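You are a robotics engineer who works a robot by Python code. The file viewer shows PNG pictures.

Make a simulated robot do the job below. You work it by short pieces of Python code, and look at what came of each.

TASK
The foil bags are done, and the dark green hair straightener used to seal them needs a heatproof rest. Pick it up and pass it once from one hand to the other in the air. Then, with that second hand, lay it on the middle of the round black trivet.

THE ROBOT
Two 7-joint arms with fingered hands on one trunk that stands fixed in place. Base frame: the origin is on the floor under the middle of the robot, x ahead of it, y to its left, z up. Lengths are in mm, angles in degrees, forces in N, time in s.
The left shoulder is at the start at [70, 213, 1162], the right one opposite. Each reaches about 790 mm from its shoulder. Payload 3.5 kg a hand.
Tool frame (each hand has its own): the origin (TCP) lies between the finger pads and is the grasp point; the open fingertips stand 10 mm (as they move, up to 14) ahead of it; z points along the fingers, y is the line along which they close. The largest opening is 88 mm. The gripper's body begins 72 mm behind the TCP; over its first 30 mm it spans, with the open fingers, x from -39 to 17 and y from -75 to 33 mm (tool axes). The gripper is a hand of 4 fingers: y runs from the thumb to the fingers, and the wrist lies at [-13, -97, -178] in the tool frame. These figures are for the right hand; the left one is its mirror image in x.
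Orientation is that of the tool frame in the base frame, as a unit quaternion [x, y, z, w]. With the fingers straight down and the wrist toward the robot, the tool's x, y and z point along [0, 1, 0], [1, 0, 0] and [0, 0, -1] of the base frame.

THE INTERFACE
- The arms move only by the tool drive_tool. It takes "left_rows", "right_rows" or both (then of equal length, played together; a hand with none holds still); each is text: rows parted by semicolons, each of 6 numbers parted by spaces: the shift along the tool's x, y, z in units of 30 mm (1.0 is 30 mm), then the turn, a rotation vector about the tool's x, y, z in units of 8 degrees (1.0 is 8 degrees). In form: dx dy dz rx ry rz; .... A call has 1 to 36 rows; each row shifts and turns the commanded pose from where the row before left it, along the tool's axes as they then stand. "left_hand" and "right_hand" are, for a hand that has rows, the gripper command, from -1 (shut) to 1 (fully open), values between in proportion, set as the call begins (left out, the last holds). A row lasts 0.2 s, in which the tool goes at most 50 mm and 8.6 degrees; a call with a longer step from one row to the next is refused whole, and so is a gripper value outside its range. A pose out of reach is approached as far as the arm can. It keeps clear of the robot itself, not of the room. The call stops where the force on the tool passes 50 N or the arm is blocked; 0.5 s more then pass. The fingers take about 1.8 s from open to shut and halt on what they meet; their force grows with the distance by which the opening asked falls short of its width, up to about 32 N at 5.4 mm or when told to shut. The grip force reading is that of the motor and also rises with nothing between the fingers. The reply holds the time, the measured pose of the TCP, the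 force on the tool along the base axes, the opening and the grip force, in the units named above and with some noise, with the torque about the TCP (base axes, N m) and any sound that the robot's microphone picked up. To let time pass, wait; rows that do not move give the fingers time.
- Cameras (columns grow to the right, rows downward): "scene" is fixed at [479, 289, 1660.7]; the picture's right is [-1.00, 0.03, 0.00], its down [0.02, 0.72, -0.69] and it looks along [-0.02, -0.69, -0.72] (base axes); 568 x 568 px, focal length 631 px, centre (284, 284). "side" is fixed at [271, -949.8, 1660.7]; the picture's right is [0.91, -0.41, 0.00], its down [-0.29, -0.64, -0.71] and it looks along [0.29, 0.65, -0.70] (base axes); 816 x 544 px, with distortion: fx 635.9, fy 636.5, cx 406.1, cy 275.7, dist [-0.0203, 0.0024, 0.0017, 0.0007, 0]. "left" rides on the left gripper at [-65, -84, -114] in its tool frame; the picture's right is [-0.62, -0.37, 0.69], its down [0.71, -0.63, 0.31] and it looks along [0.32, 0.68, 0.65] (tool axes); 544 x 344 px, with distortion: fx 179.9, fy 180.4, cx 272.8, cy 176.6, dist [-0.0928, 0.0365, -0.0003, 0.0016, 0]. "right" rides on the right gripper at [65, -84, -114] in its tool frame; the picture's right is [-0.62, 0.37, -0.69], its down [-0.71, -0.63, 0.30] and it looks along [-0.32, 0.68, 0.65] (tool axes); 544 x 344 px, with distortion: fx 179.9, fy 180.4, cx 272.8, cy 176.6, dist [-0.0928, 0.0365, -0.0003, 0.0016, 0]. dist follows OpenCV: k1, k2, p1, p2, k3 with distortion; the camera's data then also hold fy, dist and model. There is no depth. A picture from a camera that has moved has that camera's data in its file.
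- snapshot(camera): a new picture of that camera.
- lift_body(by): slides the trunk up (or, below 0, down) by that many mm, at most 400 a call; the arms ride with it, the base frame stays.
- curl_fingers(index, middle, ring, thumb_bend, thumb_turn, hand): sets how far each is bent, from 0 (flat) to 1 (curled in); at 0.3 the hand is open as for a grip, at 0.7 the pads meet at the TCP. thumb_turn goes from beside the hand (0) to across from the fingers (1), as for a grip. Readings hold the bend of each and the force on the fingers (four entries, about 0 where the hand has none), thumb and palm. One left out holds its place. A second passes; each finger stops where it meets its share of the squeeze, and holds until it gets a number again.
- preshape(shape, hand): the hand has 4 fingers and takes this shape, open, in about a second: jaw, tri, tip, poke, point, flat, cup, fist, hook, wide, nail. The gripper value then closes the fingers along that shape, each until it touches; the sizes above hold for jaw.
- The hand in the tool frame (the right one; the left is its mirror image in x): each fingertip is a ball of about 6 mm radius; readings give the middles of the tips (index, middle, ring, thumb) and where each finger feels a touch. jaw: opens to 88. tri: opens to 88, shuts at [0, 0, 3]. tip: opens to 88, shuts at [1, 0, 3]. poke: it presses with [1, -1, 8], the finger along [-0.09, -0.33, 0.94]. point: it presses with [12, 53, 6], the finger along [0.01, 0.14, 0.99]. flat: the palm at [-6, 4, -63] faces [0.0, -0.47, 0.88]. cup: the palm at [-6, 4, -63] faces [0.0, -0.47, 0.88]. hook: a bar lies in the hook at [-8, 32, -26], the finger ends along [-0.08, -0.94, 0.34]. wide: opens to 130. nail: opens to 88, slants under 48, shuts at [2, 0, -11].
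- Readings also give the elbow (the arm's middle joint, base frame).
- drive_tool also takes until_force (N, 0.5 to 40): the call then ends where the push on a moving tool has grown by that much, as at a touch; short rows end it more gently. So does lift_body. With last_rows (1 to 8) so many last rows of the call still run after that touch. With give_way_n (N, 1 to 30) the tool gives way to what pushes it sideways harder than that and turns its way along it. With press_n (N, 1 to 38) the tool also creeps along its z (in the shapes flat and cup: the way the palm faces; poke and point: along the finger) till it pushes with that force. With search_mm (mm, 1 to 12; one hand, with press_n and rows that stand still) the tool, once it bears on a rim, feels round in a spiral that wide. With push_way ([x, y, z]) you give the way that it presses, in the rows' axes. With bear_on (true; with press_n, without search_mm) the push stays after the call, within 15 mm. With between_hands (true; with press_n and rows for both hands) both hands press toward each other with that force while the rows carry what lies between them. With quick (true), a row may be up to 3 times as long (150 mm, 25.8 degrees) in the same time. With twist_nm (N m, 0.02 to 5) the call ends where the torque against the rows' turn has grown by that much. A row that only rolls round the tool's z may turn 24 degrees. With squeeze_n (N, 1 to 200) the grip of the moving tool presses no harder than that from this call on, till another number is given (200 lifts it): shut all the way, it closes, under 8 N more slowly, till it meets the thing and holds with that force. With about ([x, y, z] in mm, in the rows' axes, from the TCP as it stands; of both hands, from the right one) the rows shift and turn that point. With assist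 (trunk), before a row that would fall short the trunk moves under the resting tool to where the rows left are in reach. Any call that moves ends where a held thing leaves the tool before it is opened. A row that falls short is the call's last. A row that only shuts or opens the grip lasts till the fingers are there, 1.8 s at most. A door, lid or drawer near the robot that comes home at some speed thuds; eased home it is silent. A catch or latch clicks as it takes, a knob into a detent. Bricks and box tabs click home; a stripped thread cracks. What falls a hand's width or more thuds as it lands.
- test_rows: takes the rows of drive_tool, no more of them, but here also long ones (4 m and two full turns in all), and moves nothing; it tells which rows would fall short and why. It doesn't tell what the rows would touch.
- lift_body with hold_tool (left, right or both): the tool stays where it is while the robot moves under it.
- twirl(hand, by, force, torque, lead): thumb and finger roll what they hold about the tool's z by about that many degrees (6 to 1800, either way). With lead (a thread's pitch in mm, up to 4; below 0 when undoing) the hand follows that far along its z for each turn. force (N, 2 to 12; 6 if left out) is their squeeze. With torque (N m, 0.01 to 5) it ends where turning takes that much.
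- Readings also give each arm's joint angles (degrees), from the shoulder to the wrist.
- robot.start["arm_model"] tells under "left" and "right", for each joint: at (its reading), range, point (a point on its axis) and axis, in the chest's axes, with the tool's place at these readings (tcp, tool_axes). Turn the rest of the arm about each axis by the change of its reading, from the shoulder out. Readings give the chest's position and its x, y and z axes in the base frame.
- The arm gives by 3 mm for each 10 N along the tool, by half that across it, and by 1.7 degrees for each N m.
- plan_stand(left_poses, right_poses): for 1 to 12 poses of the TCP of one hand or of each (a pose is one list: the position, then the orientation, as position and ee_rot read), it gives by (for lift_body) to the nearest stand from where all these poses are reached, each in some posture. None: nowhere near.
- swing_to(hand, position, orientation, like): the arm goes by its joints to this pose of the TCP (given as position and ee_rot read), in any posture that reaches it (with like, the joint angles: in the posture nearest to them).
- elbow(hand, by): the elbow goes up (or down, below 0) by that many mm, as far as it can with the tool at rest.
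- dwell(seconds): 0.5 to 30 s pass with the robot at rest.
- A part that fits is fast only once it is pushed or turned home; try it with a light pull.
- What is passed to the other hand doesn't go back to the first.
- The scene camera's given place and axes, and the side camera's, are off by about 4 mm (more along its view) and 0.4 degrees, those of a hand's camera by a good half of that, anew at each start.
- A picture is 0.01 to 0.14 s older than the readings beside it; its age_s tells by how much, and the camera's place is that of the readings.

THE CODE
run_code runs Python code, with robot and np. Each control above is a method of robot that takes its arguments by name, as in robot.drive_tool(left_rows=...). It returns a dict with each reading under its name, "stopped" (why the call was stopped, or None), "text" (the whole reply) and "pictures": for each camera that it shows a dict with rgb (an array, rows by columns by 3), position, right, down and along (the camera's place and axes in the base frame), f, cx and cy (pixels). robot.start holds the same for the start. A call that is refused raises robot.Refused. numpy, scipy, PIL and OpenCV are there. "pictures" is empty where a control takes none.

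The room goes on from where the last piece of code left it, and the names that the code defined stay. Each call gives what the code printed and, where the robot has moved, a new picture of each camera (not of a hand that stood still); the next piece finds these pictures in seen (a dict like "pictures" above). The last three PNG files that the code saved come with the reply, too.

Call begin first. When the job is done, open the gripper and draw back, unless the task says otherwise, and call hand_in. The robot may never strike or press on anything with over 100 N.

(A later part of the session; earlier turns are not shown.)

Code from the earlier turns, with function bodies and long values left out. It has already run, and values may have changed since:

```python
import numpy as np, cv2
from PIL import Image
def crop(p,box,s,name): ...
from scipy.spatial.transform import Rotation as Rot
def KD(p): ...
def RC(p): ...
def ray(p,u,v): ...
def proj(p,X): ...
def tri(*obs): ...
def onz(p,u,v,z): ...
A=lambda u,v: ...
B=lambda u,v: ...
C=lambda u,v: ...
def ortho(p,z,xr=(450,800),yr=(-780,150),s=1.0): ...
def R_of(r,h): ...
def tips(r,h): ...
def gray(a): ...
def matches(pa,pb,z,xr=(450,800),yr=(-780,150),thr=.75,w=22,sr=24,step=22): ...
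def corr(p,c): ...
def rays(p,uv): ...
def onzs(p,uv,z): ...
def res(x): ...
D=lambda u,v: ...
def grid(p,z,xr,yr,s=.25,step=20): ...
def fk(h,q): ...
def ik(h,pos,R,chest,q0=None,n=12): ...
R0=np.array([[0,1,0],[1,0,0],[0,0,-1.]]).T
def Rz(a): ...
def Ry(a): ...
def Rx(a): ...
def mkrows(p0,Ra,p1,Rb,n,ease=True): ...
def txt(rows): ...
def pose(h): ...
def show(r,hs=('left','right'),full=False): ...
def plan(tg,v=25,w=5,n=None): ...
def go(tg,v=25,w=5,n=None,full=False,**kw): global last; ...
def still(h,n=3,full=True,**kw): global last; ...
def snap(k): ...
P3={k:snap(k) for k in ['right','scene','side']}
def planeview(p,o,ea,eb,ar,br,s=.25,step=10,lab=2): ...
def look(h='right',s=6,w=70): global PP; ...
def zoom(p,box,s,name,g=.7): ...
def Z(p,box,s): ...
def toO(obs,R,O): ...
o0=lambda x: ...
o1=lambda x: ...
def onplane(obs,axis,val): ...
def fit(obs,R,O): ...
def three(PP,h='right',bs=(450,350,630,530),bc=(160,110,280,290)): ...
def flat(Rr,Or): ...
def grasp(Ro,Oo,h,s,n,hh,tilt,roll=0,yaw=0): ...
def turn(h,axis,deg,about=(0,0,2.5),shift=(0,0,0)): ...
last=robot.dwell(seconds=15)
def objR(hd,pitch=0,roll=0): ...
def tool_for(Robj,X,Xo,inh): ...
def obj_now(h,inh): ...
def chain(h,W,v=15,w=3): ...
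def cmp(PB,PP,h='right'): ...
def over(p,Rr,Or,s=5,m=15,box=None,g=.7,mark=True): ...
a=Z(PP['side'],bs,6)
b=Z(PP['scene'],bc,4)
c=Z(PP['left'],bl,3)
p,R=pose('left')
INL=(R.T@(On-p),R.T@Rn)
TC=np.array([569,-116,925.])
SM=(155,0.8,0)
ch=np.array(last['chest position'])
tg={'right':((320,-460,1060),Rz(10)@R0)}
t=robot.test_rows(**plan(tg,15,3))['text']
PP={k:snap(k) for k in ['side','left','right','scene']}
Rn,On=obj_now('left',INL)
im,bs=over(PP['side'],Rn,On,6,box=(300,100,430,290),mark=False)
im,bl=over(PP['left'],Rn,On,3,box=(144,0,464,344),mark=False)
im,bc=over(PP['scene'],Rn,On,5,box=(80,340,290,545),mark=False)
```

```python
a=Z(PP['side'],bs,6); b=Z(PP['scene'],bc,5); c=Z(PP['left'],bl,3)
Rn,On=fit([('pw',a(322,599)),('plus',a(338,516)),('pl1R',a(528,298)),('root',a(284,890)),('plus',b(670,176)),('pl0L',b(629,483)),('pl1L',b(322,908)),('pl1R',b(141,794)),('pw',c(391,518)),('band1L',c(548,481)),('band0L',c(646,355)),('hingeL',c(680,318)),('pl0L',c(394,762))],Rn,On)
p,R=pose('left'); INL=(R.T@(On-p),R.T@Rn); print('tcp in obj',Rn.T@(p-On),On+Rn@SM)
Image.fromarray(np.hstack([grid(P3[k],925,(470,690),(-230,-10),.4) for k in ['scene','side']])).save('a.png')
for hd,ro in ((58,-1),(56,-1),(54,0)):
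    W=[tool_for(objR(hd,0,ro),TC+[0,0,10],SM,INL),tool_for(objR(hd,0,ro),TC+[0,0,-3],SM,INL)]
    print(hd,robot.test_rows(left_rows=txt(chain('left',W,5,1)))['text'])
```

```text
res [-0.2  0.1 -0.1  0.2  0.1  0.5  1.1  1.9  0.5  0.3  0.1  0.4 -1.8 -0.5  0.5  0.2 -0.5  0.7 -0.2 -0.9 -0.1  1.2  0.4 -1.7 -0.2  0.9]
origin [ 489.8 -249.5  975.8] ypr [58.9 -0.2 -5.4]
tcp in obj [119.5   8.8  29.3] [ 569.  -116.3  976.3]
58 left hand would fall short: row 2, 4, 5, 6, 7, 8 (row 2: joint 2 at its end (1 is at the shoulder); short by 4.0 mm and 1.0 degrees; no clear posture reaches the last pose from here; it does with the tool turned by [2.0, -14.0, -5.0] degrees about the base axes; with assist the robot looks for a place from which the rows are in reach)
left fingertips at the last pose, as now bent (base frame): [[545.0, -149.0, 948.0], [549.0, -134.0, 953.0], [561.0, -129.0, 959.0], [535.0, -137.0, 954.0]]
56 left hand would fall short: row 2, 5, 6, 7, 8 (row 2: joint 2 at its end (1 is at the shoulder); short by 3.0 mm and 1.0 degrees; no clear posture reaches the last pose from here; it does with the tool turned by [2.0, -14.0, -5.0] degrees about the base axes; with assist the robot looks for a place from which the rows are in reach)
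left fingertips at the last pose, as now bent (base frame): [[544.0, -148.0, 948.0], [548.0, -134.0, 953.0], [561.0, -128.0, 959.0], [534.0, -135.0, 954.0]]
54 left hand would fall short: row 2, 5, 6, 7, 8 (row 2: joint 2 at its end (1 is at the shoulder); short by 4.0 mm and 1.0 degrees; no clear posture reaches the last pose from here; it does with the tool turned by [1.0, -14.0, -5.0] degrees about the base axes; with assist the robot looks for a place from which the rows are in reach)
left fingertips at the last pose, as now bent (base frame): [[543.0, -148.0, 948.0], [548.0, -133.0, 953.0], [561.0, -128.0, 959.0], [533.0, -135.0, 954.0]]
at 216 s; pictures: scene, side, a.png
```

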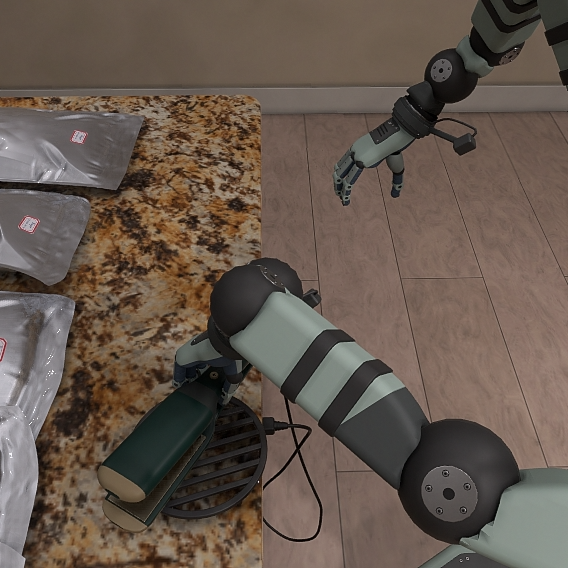

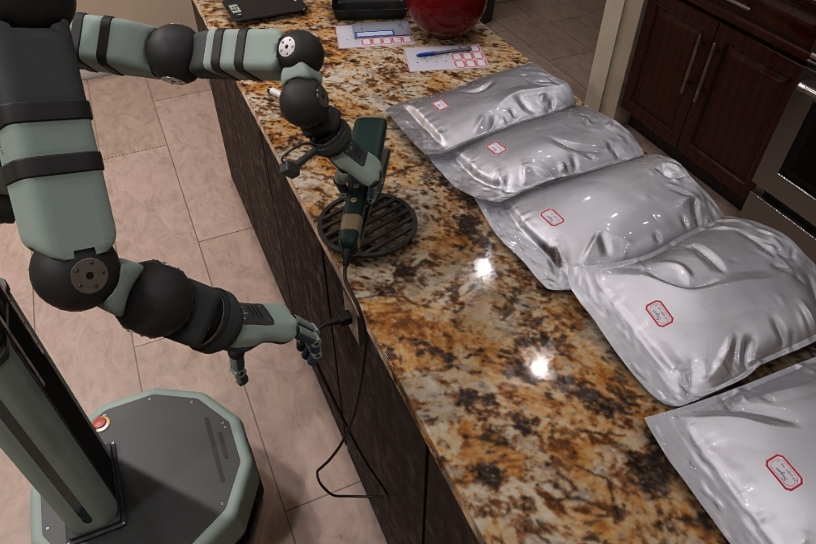

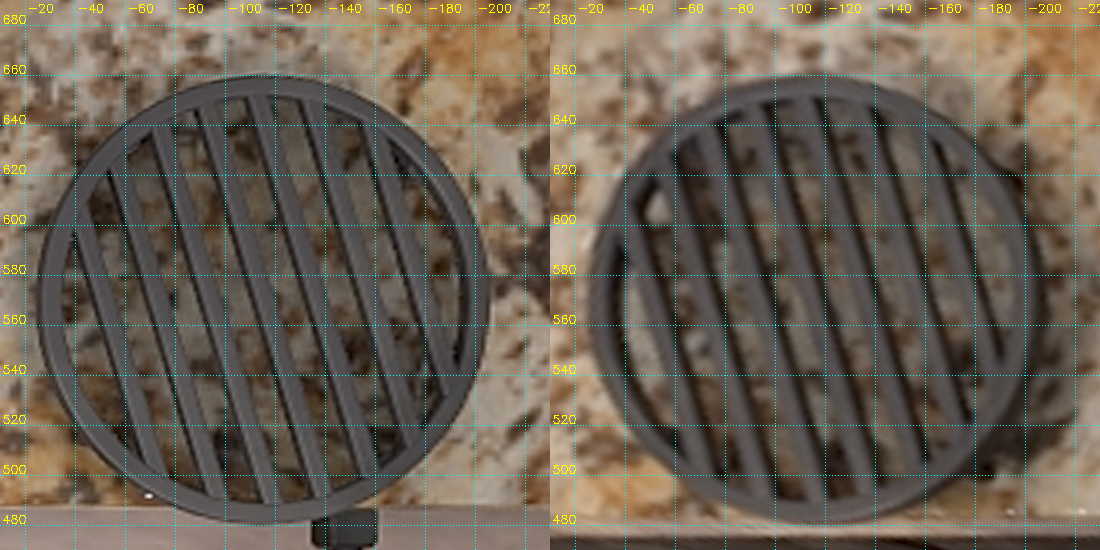

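```python
TC=np.array([570.5,-115.5,925.])
for hd,ro in ((58.5,-6),(57,-7),(55,-6),(52,-5),(48,-3)):
    W=[tool_for(objR(hd,0,ro),TC+[0,0,12],SM,INL),tool_for(objR(hd,0,ro),TC+[0,0,-3],SM,INL)]
    print(hd,ro,robot.test_rows(left_rows=txt(chain('left',W,5,1)))['text'].split('\n')[0][:160])
print(last['chest position'],last['chest axes'],last['trunk travel left (down, up)'])
```

```text
58.5 -6 every row is in reach
57 -7 every row is in reach
55 -6 every row is in reach
52 -5 every row is in reach
48 -3 every row is in reach
[4.3, -2.6, 1243.8] [[1.0, 0.0, -0.0034], [0.0, 1.0, 0.0025], [0.0034, -0.0025, 1.0]] [-807.0, 33.0]
at 216 s; pictures: scene, side
```

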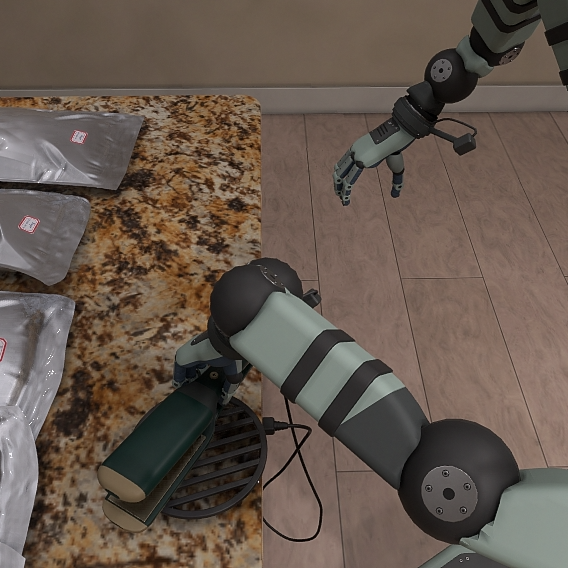

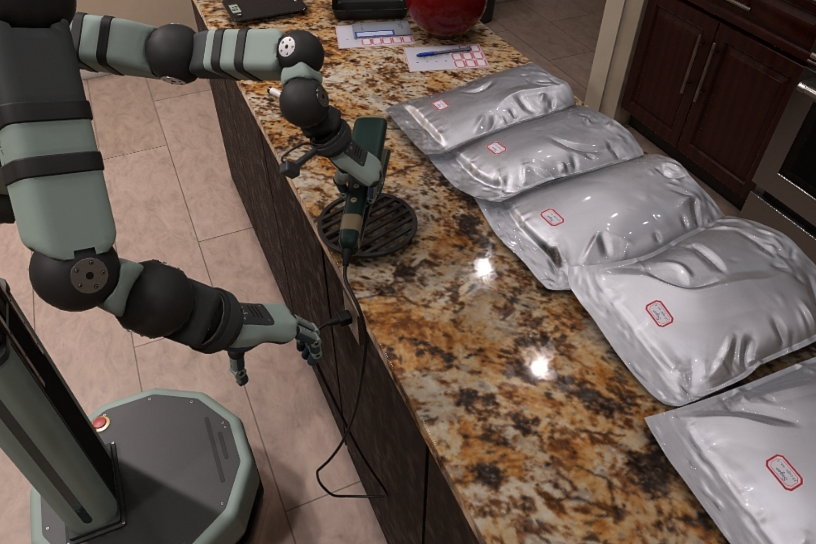

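```python
Rb=objR(57,0,-6.5); off=-2*Rz(57)[:,1]
go({'left':tool_for(Rb,TC+off+[0,0,12],SM,INL)},v=4,w=1,until_force=4)
Rn,On=obj_now('left',INL); print(Rot.from_matrix(Rn).as_euler('ZYX',degrees=True),On+Rn@SM)
last=robot.dwell(seconds=1); show(last,('left',))
go({'left':tool_for(Rb,TC+off+[0,0,-2],SM,INL)},v=1,w=1,until_force=3.5,full=True)
last=robot.dwell(seconds=1); show(last,('left',))
Rn,On=obj_now('left',INL); print(Rot.from_matrix(Rn).as_euler('ZYX',degrees=True),On+Rn@SM)
def views(mark=True):
    global PP,bs,bl,bc
    PP={k:snap(k) for k in ['side','left','scene']}
    im,bs=over(PP['side'],Rn,On,6,box=(300,120,430,300),mark=mark); Image.fromarray(im).save('a.png')
    im,bl=over(PP['left'],Rn,On,3,box=(144,0,464,344),mark=mark); Image.fromarray(im).save('b.png')
    im,bc=over(PP['scene'],Rn,On,5,box=(90,340,300,568),mark=mark); Image.fromarray(im).save('c.png')
views()
```

```text
t 218.1 stopped None ["left joints allow a turn about the tool's z of: [30.0, -10.0]"]
left [544.8, -140.5, 965.0] ypr [-33.4  11.1  13.5] F [-0.5, 0.1, -0.1] M [-0.02, 0.08, -0.02] open 12.7 grip 31.8 q [73.5, -20.5, 122.7, 39.9, 68.6, 57.3, -95.0]
[57.3 -0.1 -6.3] [ 573.4 -116.6  936.8]
t 219.1 stopped None []
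left [544.7, -140.6, 965.3] ypr [-33.4  11.   13.6] F [0.0, 0.3, -0.4] M [-0.06, 0.07, -0.02] open 12.7 grip 32.4 q [73.5, -20.5, 122.7, 40.0, 68.7, 57.3, -95.0]
t 222.7 stopped stopped in row 15 (left hand): the force on the tool changed by as much as was asked; the commanded pose now lies on the row's line, as far along as the tool got ["left joints allow a turn about the tool's z of: [30.0, -10.0]", "stopped in row 15 (left hand): the force on the tool changed by as much as was asked; the commanded pose now lies on the row's line, as far along as the tool got"]
left [541.0, -139.4, 954.0] ypr [-33.7  10.8  13.3] F [0.4, 0.6, 0.1] M [-0.04, 0.07, 0.03] open 12.7 grip 32.1 q [72.2, -19.7, 121.0, 41.3, 67.4, 56.3, -95.1]
    {'left_bend': [0.71, 0.72, 0.72, 0.61, 1.0], 'left_finger forces': [40.6, 2.9, 3.5, 0.0, 34.4, 0.0], 'left_fingertips': [[-4.8, 7.1, -0.8], [8.3, 1.0, 0.6], [21.8, 5.9, -5.8], [0.0, -10.6, -0.6]], 'left_touch': [[-6.8, 19.9, -22.7], [10.9, 20.2, -21.3], [23.1, 22.1, -22.3], [0.0, -14.7, -15.4]], 'left_elbow': [329.5, 89.1, 1175.3]}
t 223.7 stopped None []
left [541.0, -139.4, 954.0] ypr [-33.7  10.8  13.3] F [2.1, 0.5, -0.3] M [-0.06, 0.07, -0.04] open 12.7 grip 31.9 q [72.2, -19.7, 121.0, 41.3, 67.4, 56.3, -95.1]
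[57.1  0.2 -6.6] [ 569.7 -115.8  925.7]
(300, 120, 430, 300)
(144, 0, 464, 344)
(90, 340, 300, 568)
at 224 s; pictures: scene, left, side, a.png, b.png, c.png
```

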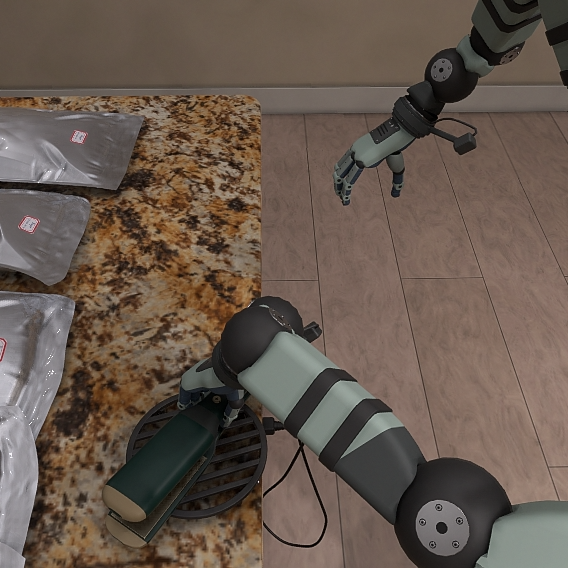

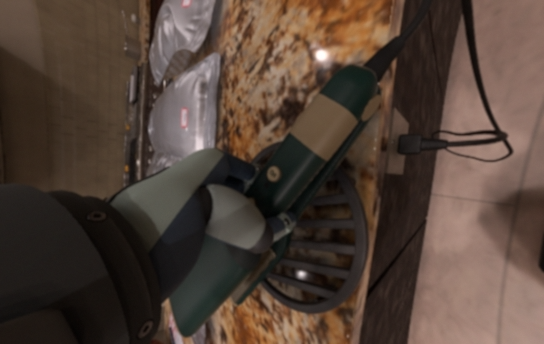

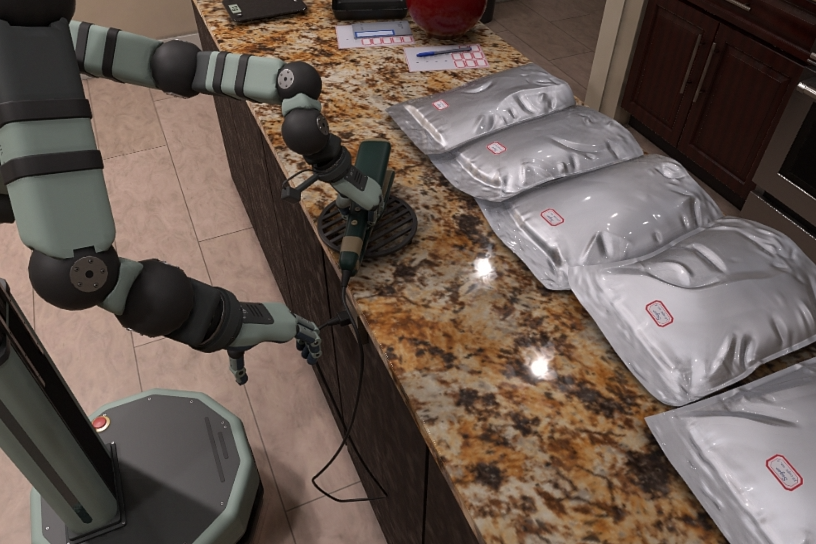

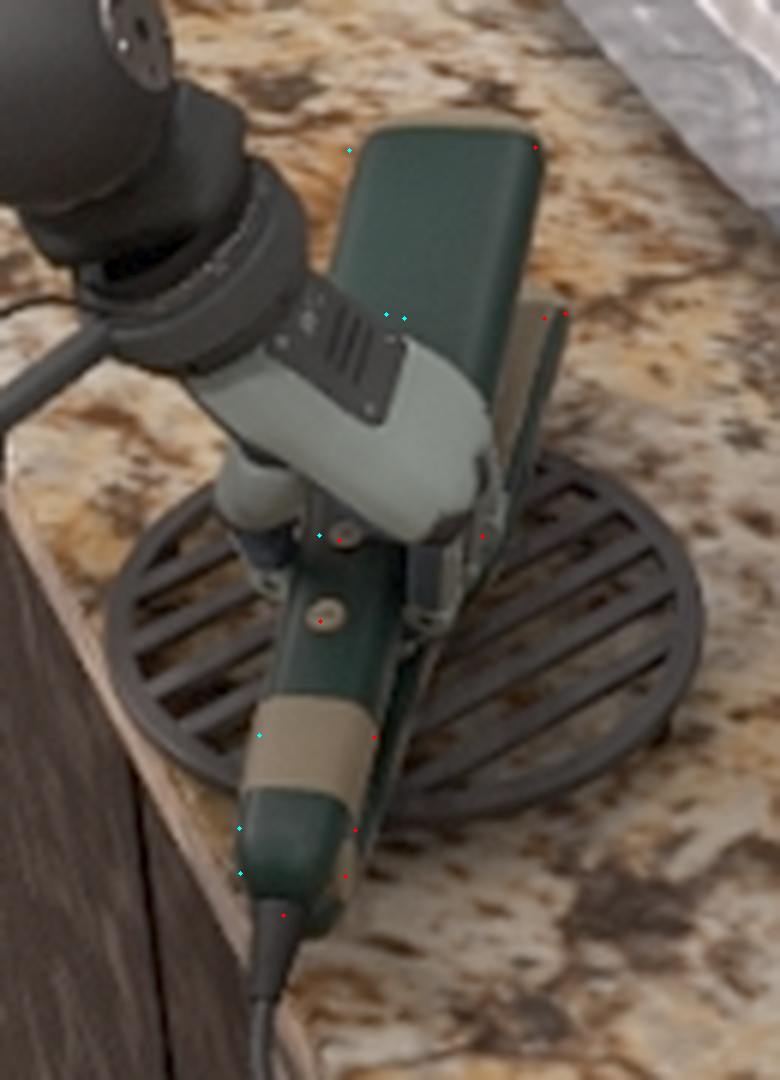

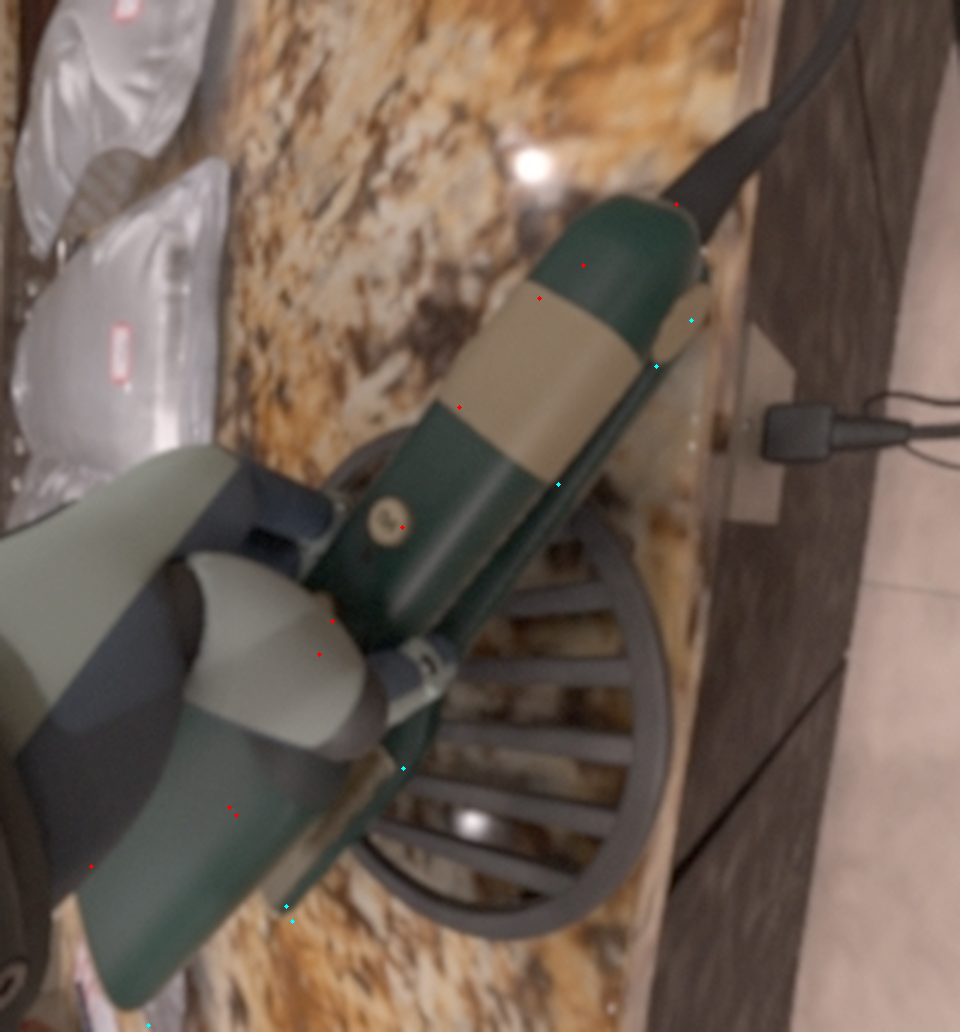

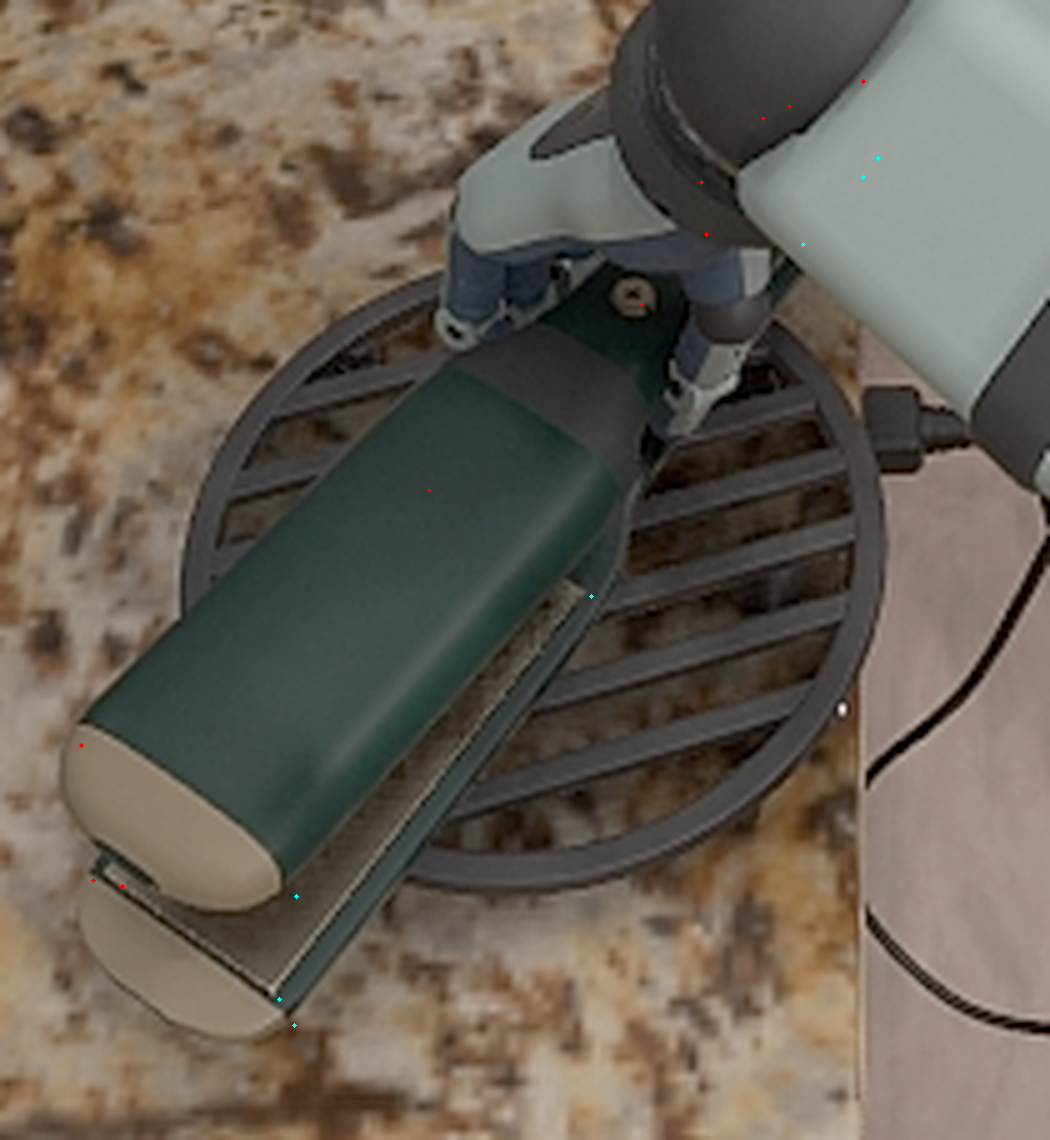

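```python
still('left',3,left_hand=-0.6)
Uh=Rz(57)[:,0]
go({'left':turn('left',Uh,-5,about=(0,2,-25),shift=(0,0,1))},v=2,w=1.5,full=True)
still('left',2,left_hand=-0.48)
views(False)
```

```text
t 225.4 stopped None ["left joints allow a turn about the tool's z of: [30.0, -10.0]"]
left [541.3, -139.3, 954.2] ypr [-33.8  10.8  13.5] F [-0.8, -2.1, 3.4] M [-0.01, 0.06, -0.05] open 17.0 grip 0.0 q [72.3, -19.6, 120.9, 41.2, 67.2, 56.1, -95.4]
    {'left_bend': [0.71, 0.72, 0.72, 0.6, 1.0], 'left_finger forces': [9.7, 0.0, 1.9, 0.0, 2.6, 0.0], 'left_fingertips': [[-4.5, 7.5, -1.1], [8.6, 2.8, 1.3], [21.8, 5.9, -5.8], [-0.1, -12.2, 0.9]], 'left_touch': [[-8.5, 6.9, 5.8], None, [24.1, 20.3, -21.9], [-0.1, -15.7, -15.0]], 'left_elbow': [331.0, 90.0, 1177.5]}
t 226.7 stopped None ["left joints allow a turn about the tool's z of: [40.0, -20.0]"]
left [543.6, -139.4, 954.7] ypr [-34.1   5.8  13.2] F [-2.3, 1.6, 2.7] M [0.04, 0.16, -0.02] open 16.5 grip 0.2 q [69.5, -14.9, 118.0, 52.2, 65.4, 57.2, -91.7]
    {'left_bend': [0.71, 0.72, 0.72, 0.6, 1.0], 'left_finger forces': [13.8, 0.0, 3.3, 0.0, 4.2, 0.0], 'left_fingertips': [[-4.5, 7.5, -1.1], [8.6, 2.8, 1.3], [21.0, 5.0, -4.8], [0.6, -11.9, 0.2]], 'left_touch': [[-8.9, 5.7, 6.2], None, [21.2, 21.6, -20.2], [-0.1, -15.5, -14.7]], 'left_elbow': [335.1, 112.4, 1159.2]}
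t 228.0 stopped None ["left joints allow a turn about the tool's z of: [40.0, -20.0]"]
left [542.3, -140.4, 956.0] ypr [-34.2   5.8  13.2] F [-2.8, 2.4, 4.6] M [0.01, 0.15, -0.04] open 19.6 grip 0.0 q [69.6, -14.9, 118.1, 52.2, 65.5, 57.2, -91.8]
    {'left_bend': [0.7, 0.71, 0.71, 0.6, 1.0], 'left_finger forces': [15.2, 0.0, 1.9, 0.1, 0.1, 0.0], 'left_fingertips': [[-5.0, 10.6, -0.1], [9.6, 5.9, 1.1], [21.2, 7.8, -5.1], [-0.5, -15.3, -0.5]], 'left_touch': [[-8.1, 10.1, 6.6], None, [24.4, 21.8, -20.8], None], 'left_elbow': [335.1, 112.4, 1159.2]}
(300, 120, 430, 300)
(144, 0, 464, 344)
(90, 340, 300, 568)
at 228 s; pictures: scene, left, side, a.png, b.png, c.png
```

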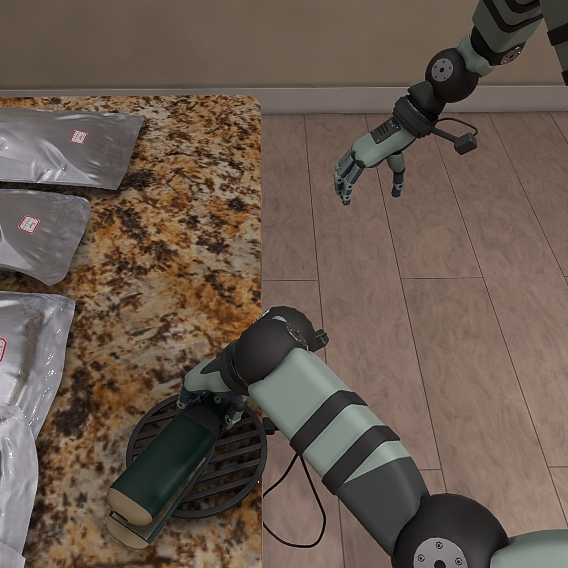

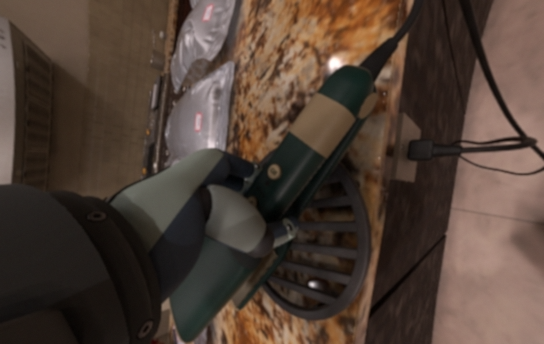

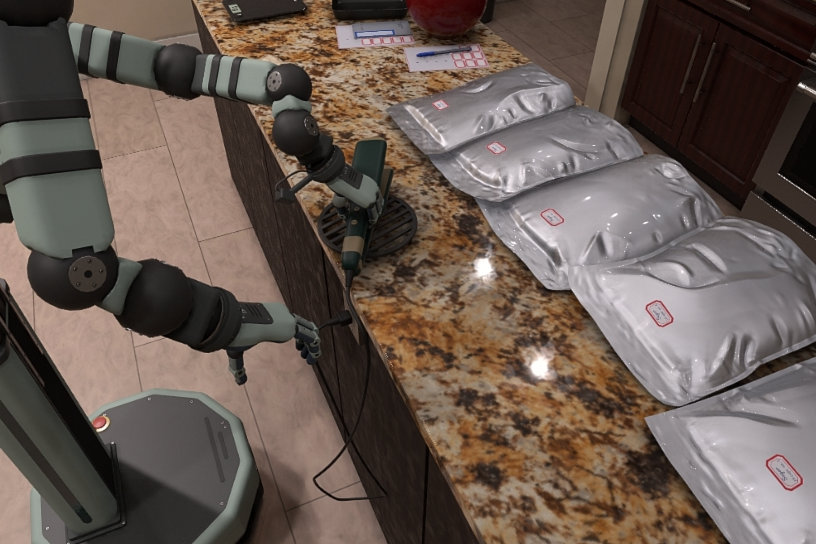

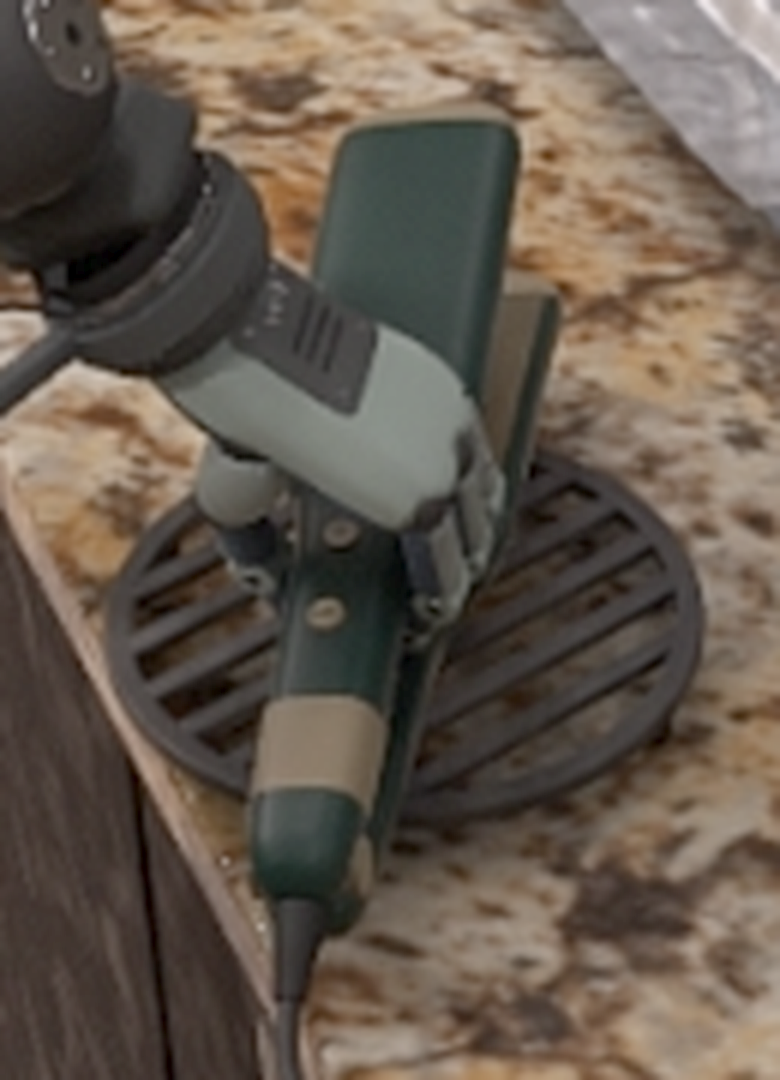

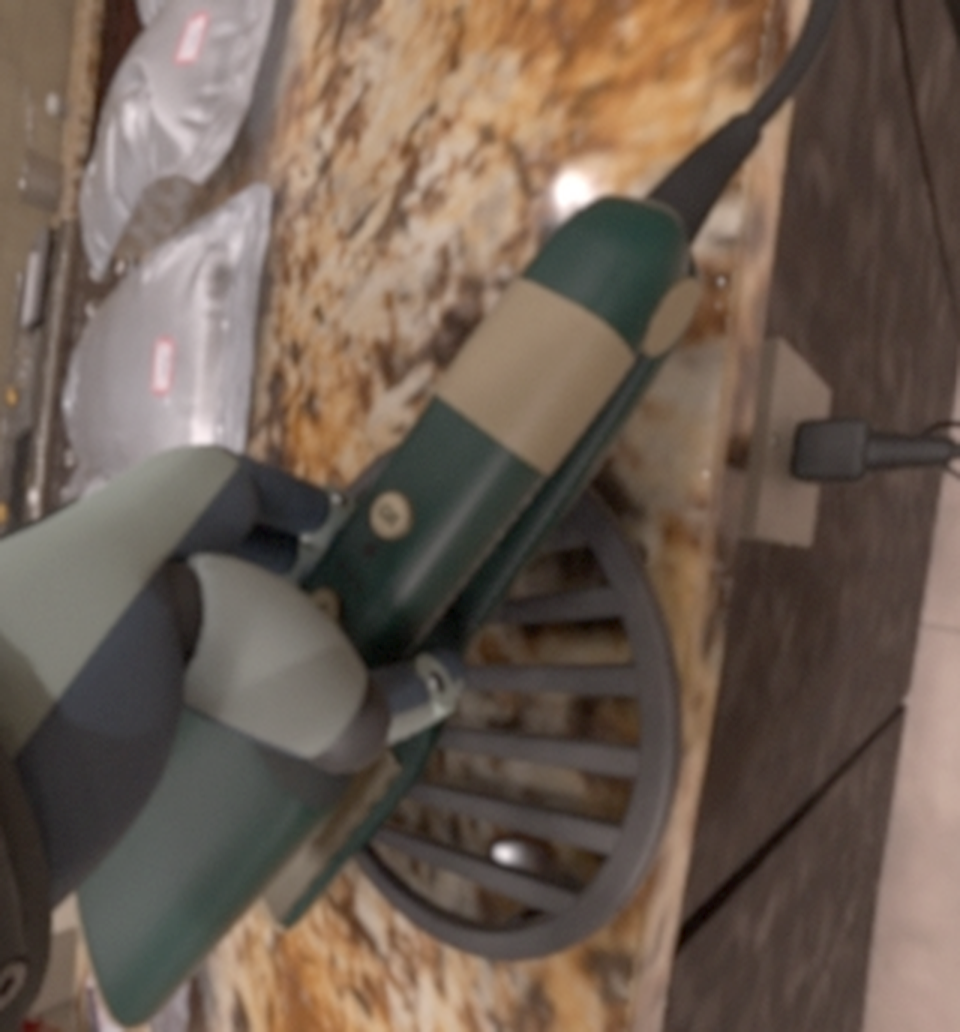

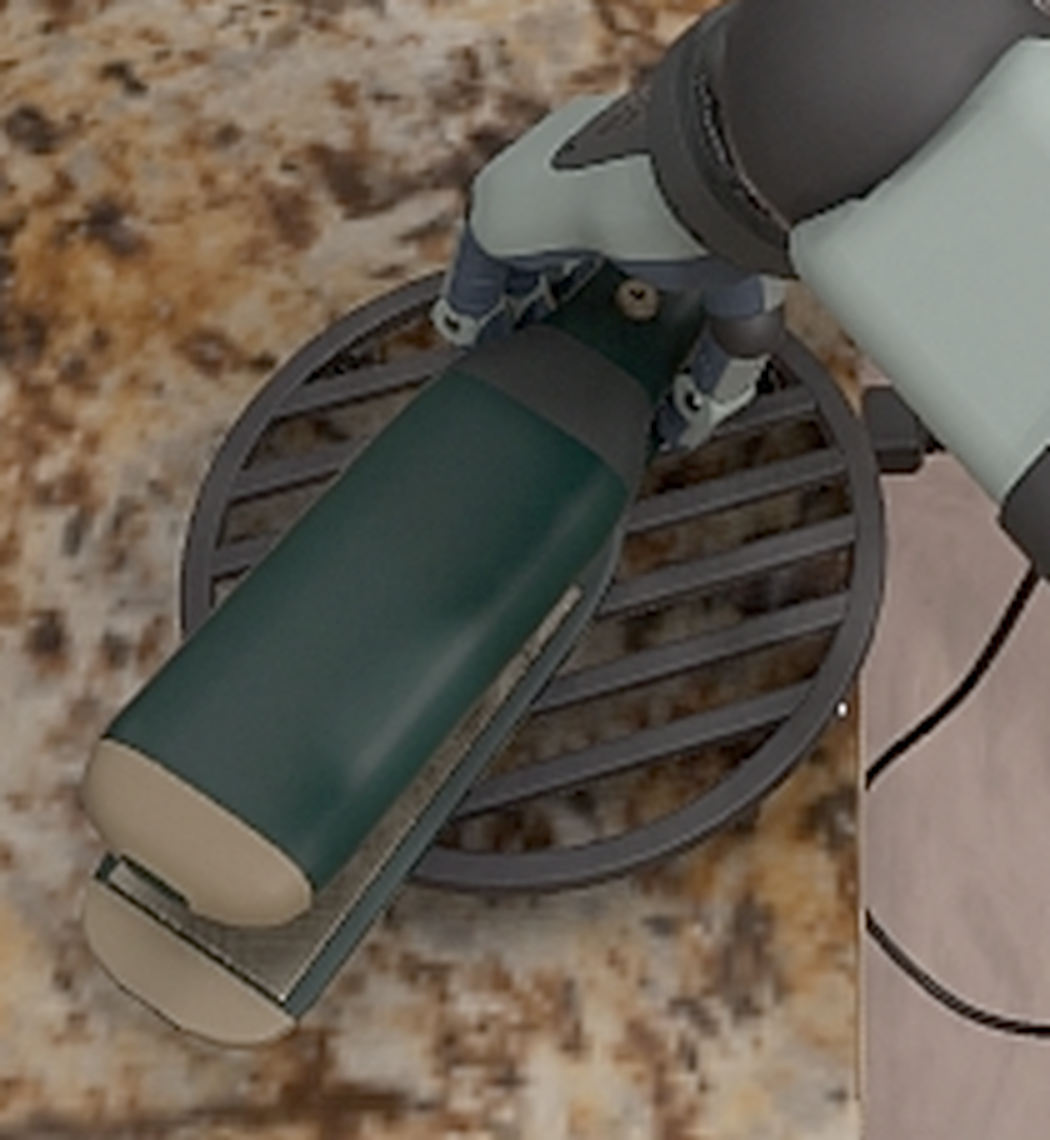

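```python
for g in (-0.38,-0.28):
    still('left',2,left_hand=g)
    if np.linalg.norm(last['left_wrist_force'])>14: break
views(False)
```

```text
t 229.4 stopped None ["left joints allow a turn about the tool's z of: [40.0, -20.0]"]
left [541.7, -141.8, 962.9] ypr [-34.3   5.7  13. ] F [-5.2, 3.4, 13.7] M [-0.03, 0.03, -0.04] open 27.4 grip 0.0 q [70.1, -15.2, 118.8, 51.9, 66.2, 57.2, -91.6]
    {'left_bend': [0.54, 0.58, 0.57, 0.59, 1.0], 'left_finger forces': [31.0, 0.0, 0.3, 0.0, 0.0, 0.0], 'left_fingertips': [[-4.1, 24.0, 3.3], [8.7, 19.1, 3.3], [22.8, 19.6, 0.1], [-0.4, -20.2, 2.9]], 'left_touch': [[-6.5, 25.3, 10.0], None, [26.1, 27.2, -20.7], None], 'left_elbow': [336.2, 110.8, 1163.0]}
(300, 120, 430, 300)
(144, 0, 464, 344)
(90, 340, 300, 568)
at 230 s; pictures: scene, left, side, a.png, b.png, c.png
```

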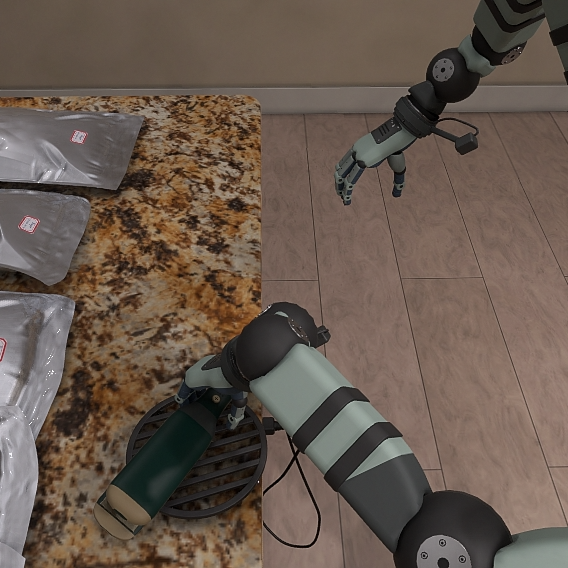

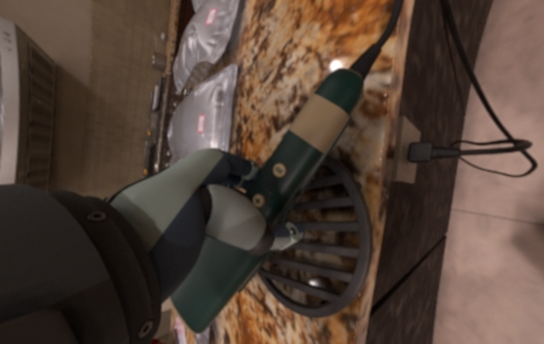

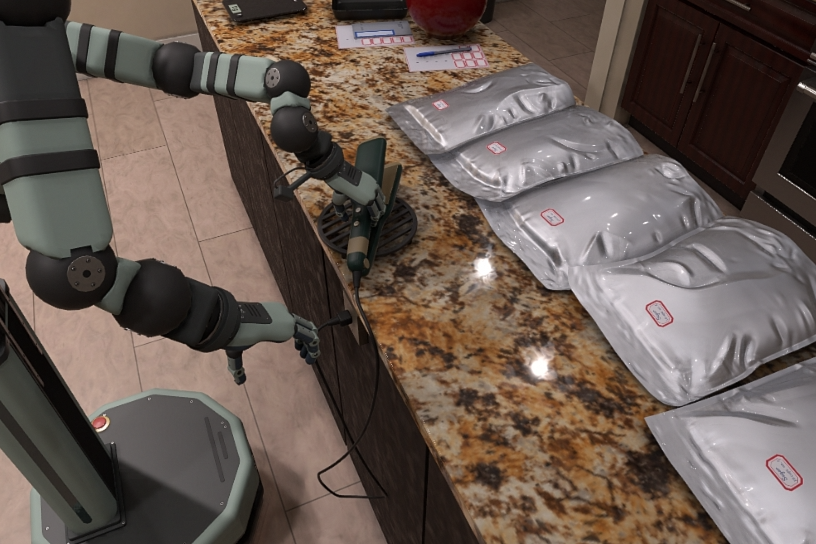

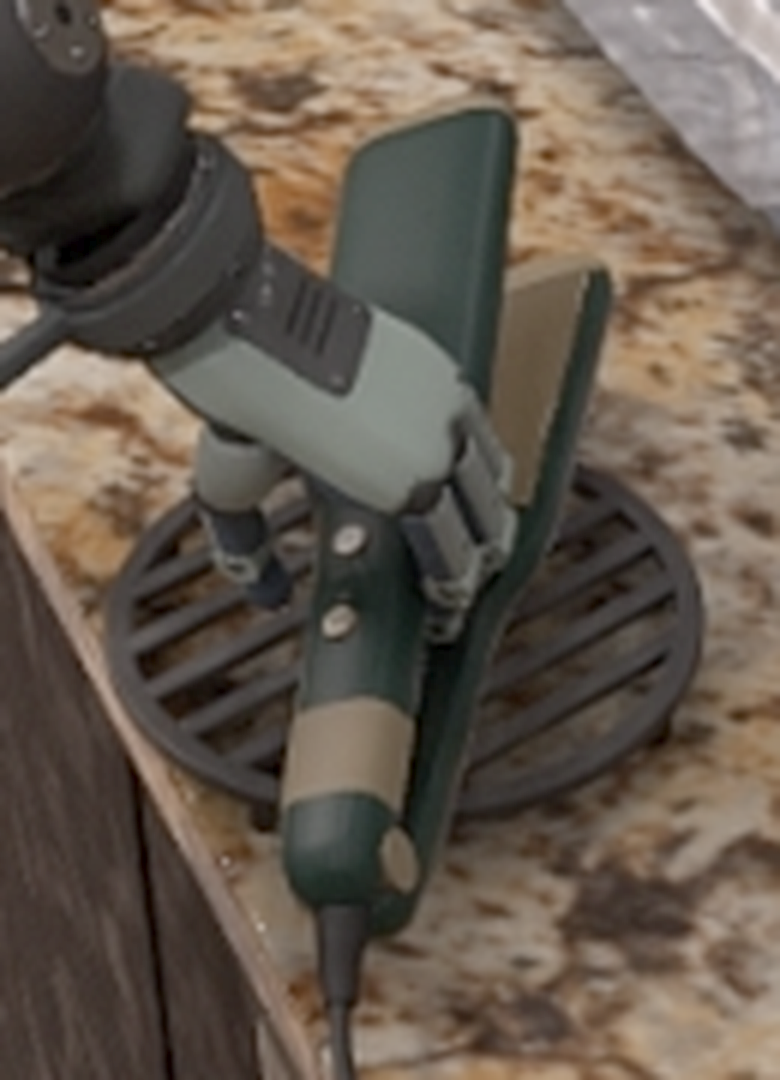

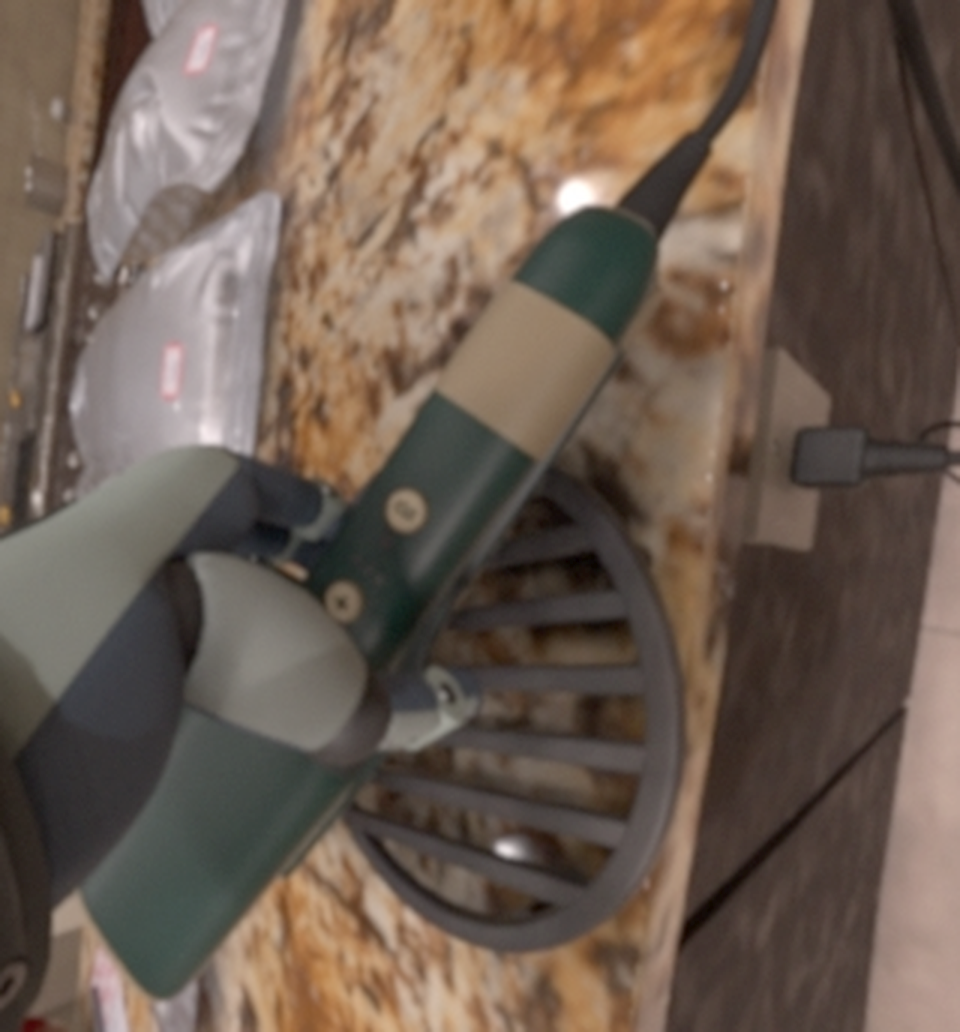

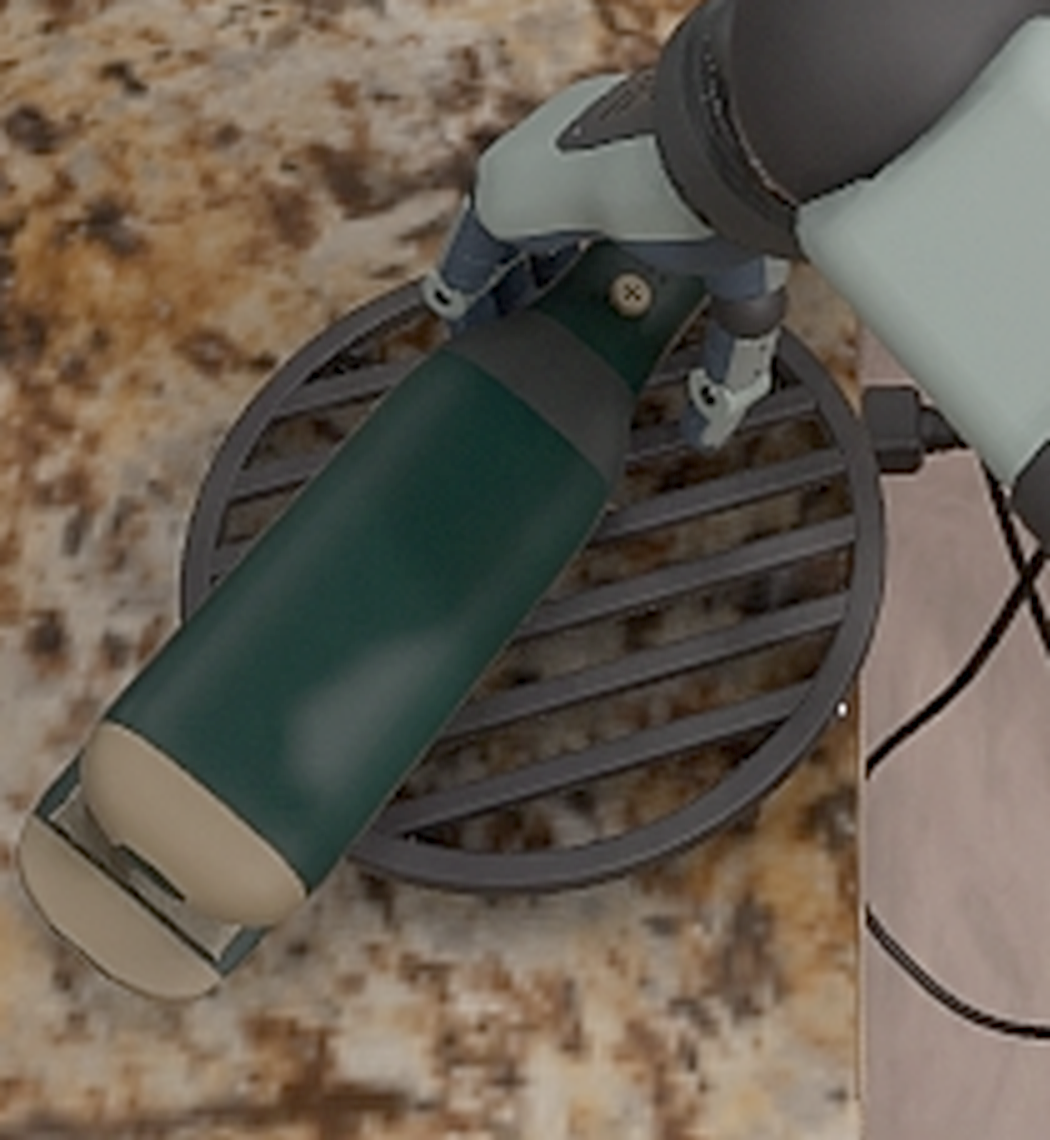

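```python
for g in (-0.47,-0.58):
    still('left',2,left_hand=g)
views(False)
```

```text
t 230.6 stopped None ["left joints allow a turn about the tool's z of: [40.0, -20.0]"]
left [543.5, -140.1, 956.5] ypr [-34.1   5.9  13.2] F [-1.6, 0.6, 2.2] M [0.03, 0.02, 0.02] open 20.6 grip 0.1 q [69.7, -15.0, 118.3, 52.2, 66.0, 57.3, -91.5]
    {'left_bend': [0.62, 0.61, 0.6, 0.59, 1.0], 'left_finger forces': [6.3, 1.5, 0.0, 0.0, 0.0, 0.0], 'left_fingertips': [[-5.0, 14.5, 2.3], [8.1, 16.5, 3.0], [23.6, 17.9, -0.2], [-0.3, -21.1, 3.3]], 'left_touch': [[-8.0, 15.8, 9.0], [8.3, 32.8, 0.7], None, None], 'left_elbow': [336.3, 113.4, 1155.8]}
t 231.7 stopped None ["left joints allow a turn about the tool's z of: [40.0, -20.0]"]
left [543.0, -139.3, 955.7] ypr [-34.2   6.   13.3] F [-1.0, 0.2, 1.0] M [0.05, 0.06, 0.02] open 17.1 grip 0.1 q [69.7, -14.9, 118.2, 52.2, 65.9, 57.3, -91.5]
    {'left_bend': [0.64, 0.63, 0.62, 0.62, 1.0], 'left_finger forces': [3.6, 0.0, 0.1, 0.1, 0.0, 0.0], 'left_fingertips': [[-5.0, 13.6, 2.6], [9.5, 13.8, 2.7], [23.5, 15.0, 0.1], [0.6, -14.4, 1.9]], 'left_touch': [[-8.0, 15.3, 9.7], None, None, None], 'left_elbow': [336.9, 108.9, 1157.3]}
(300, 120, 430, 300)
(144, 0, 464, 344)
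(90, 340, 300, 568)
at 232 s; pictures: scene, left, side, a.png, b.png, c.png
```

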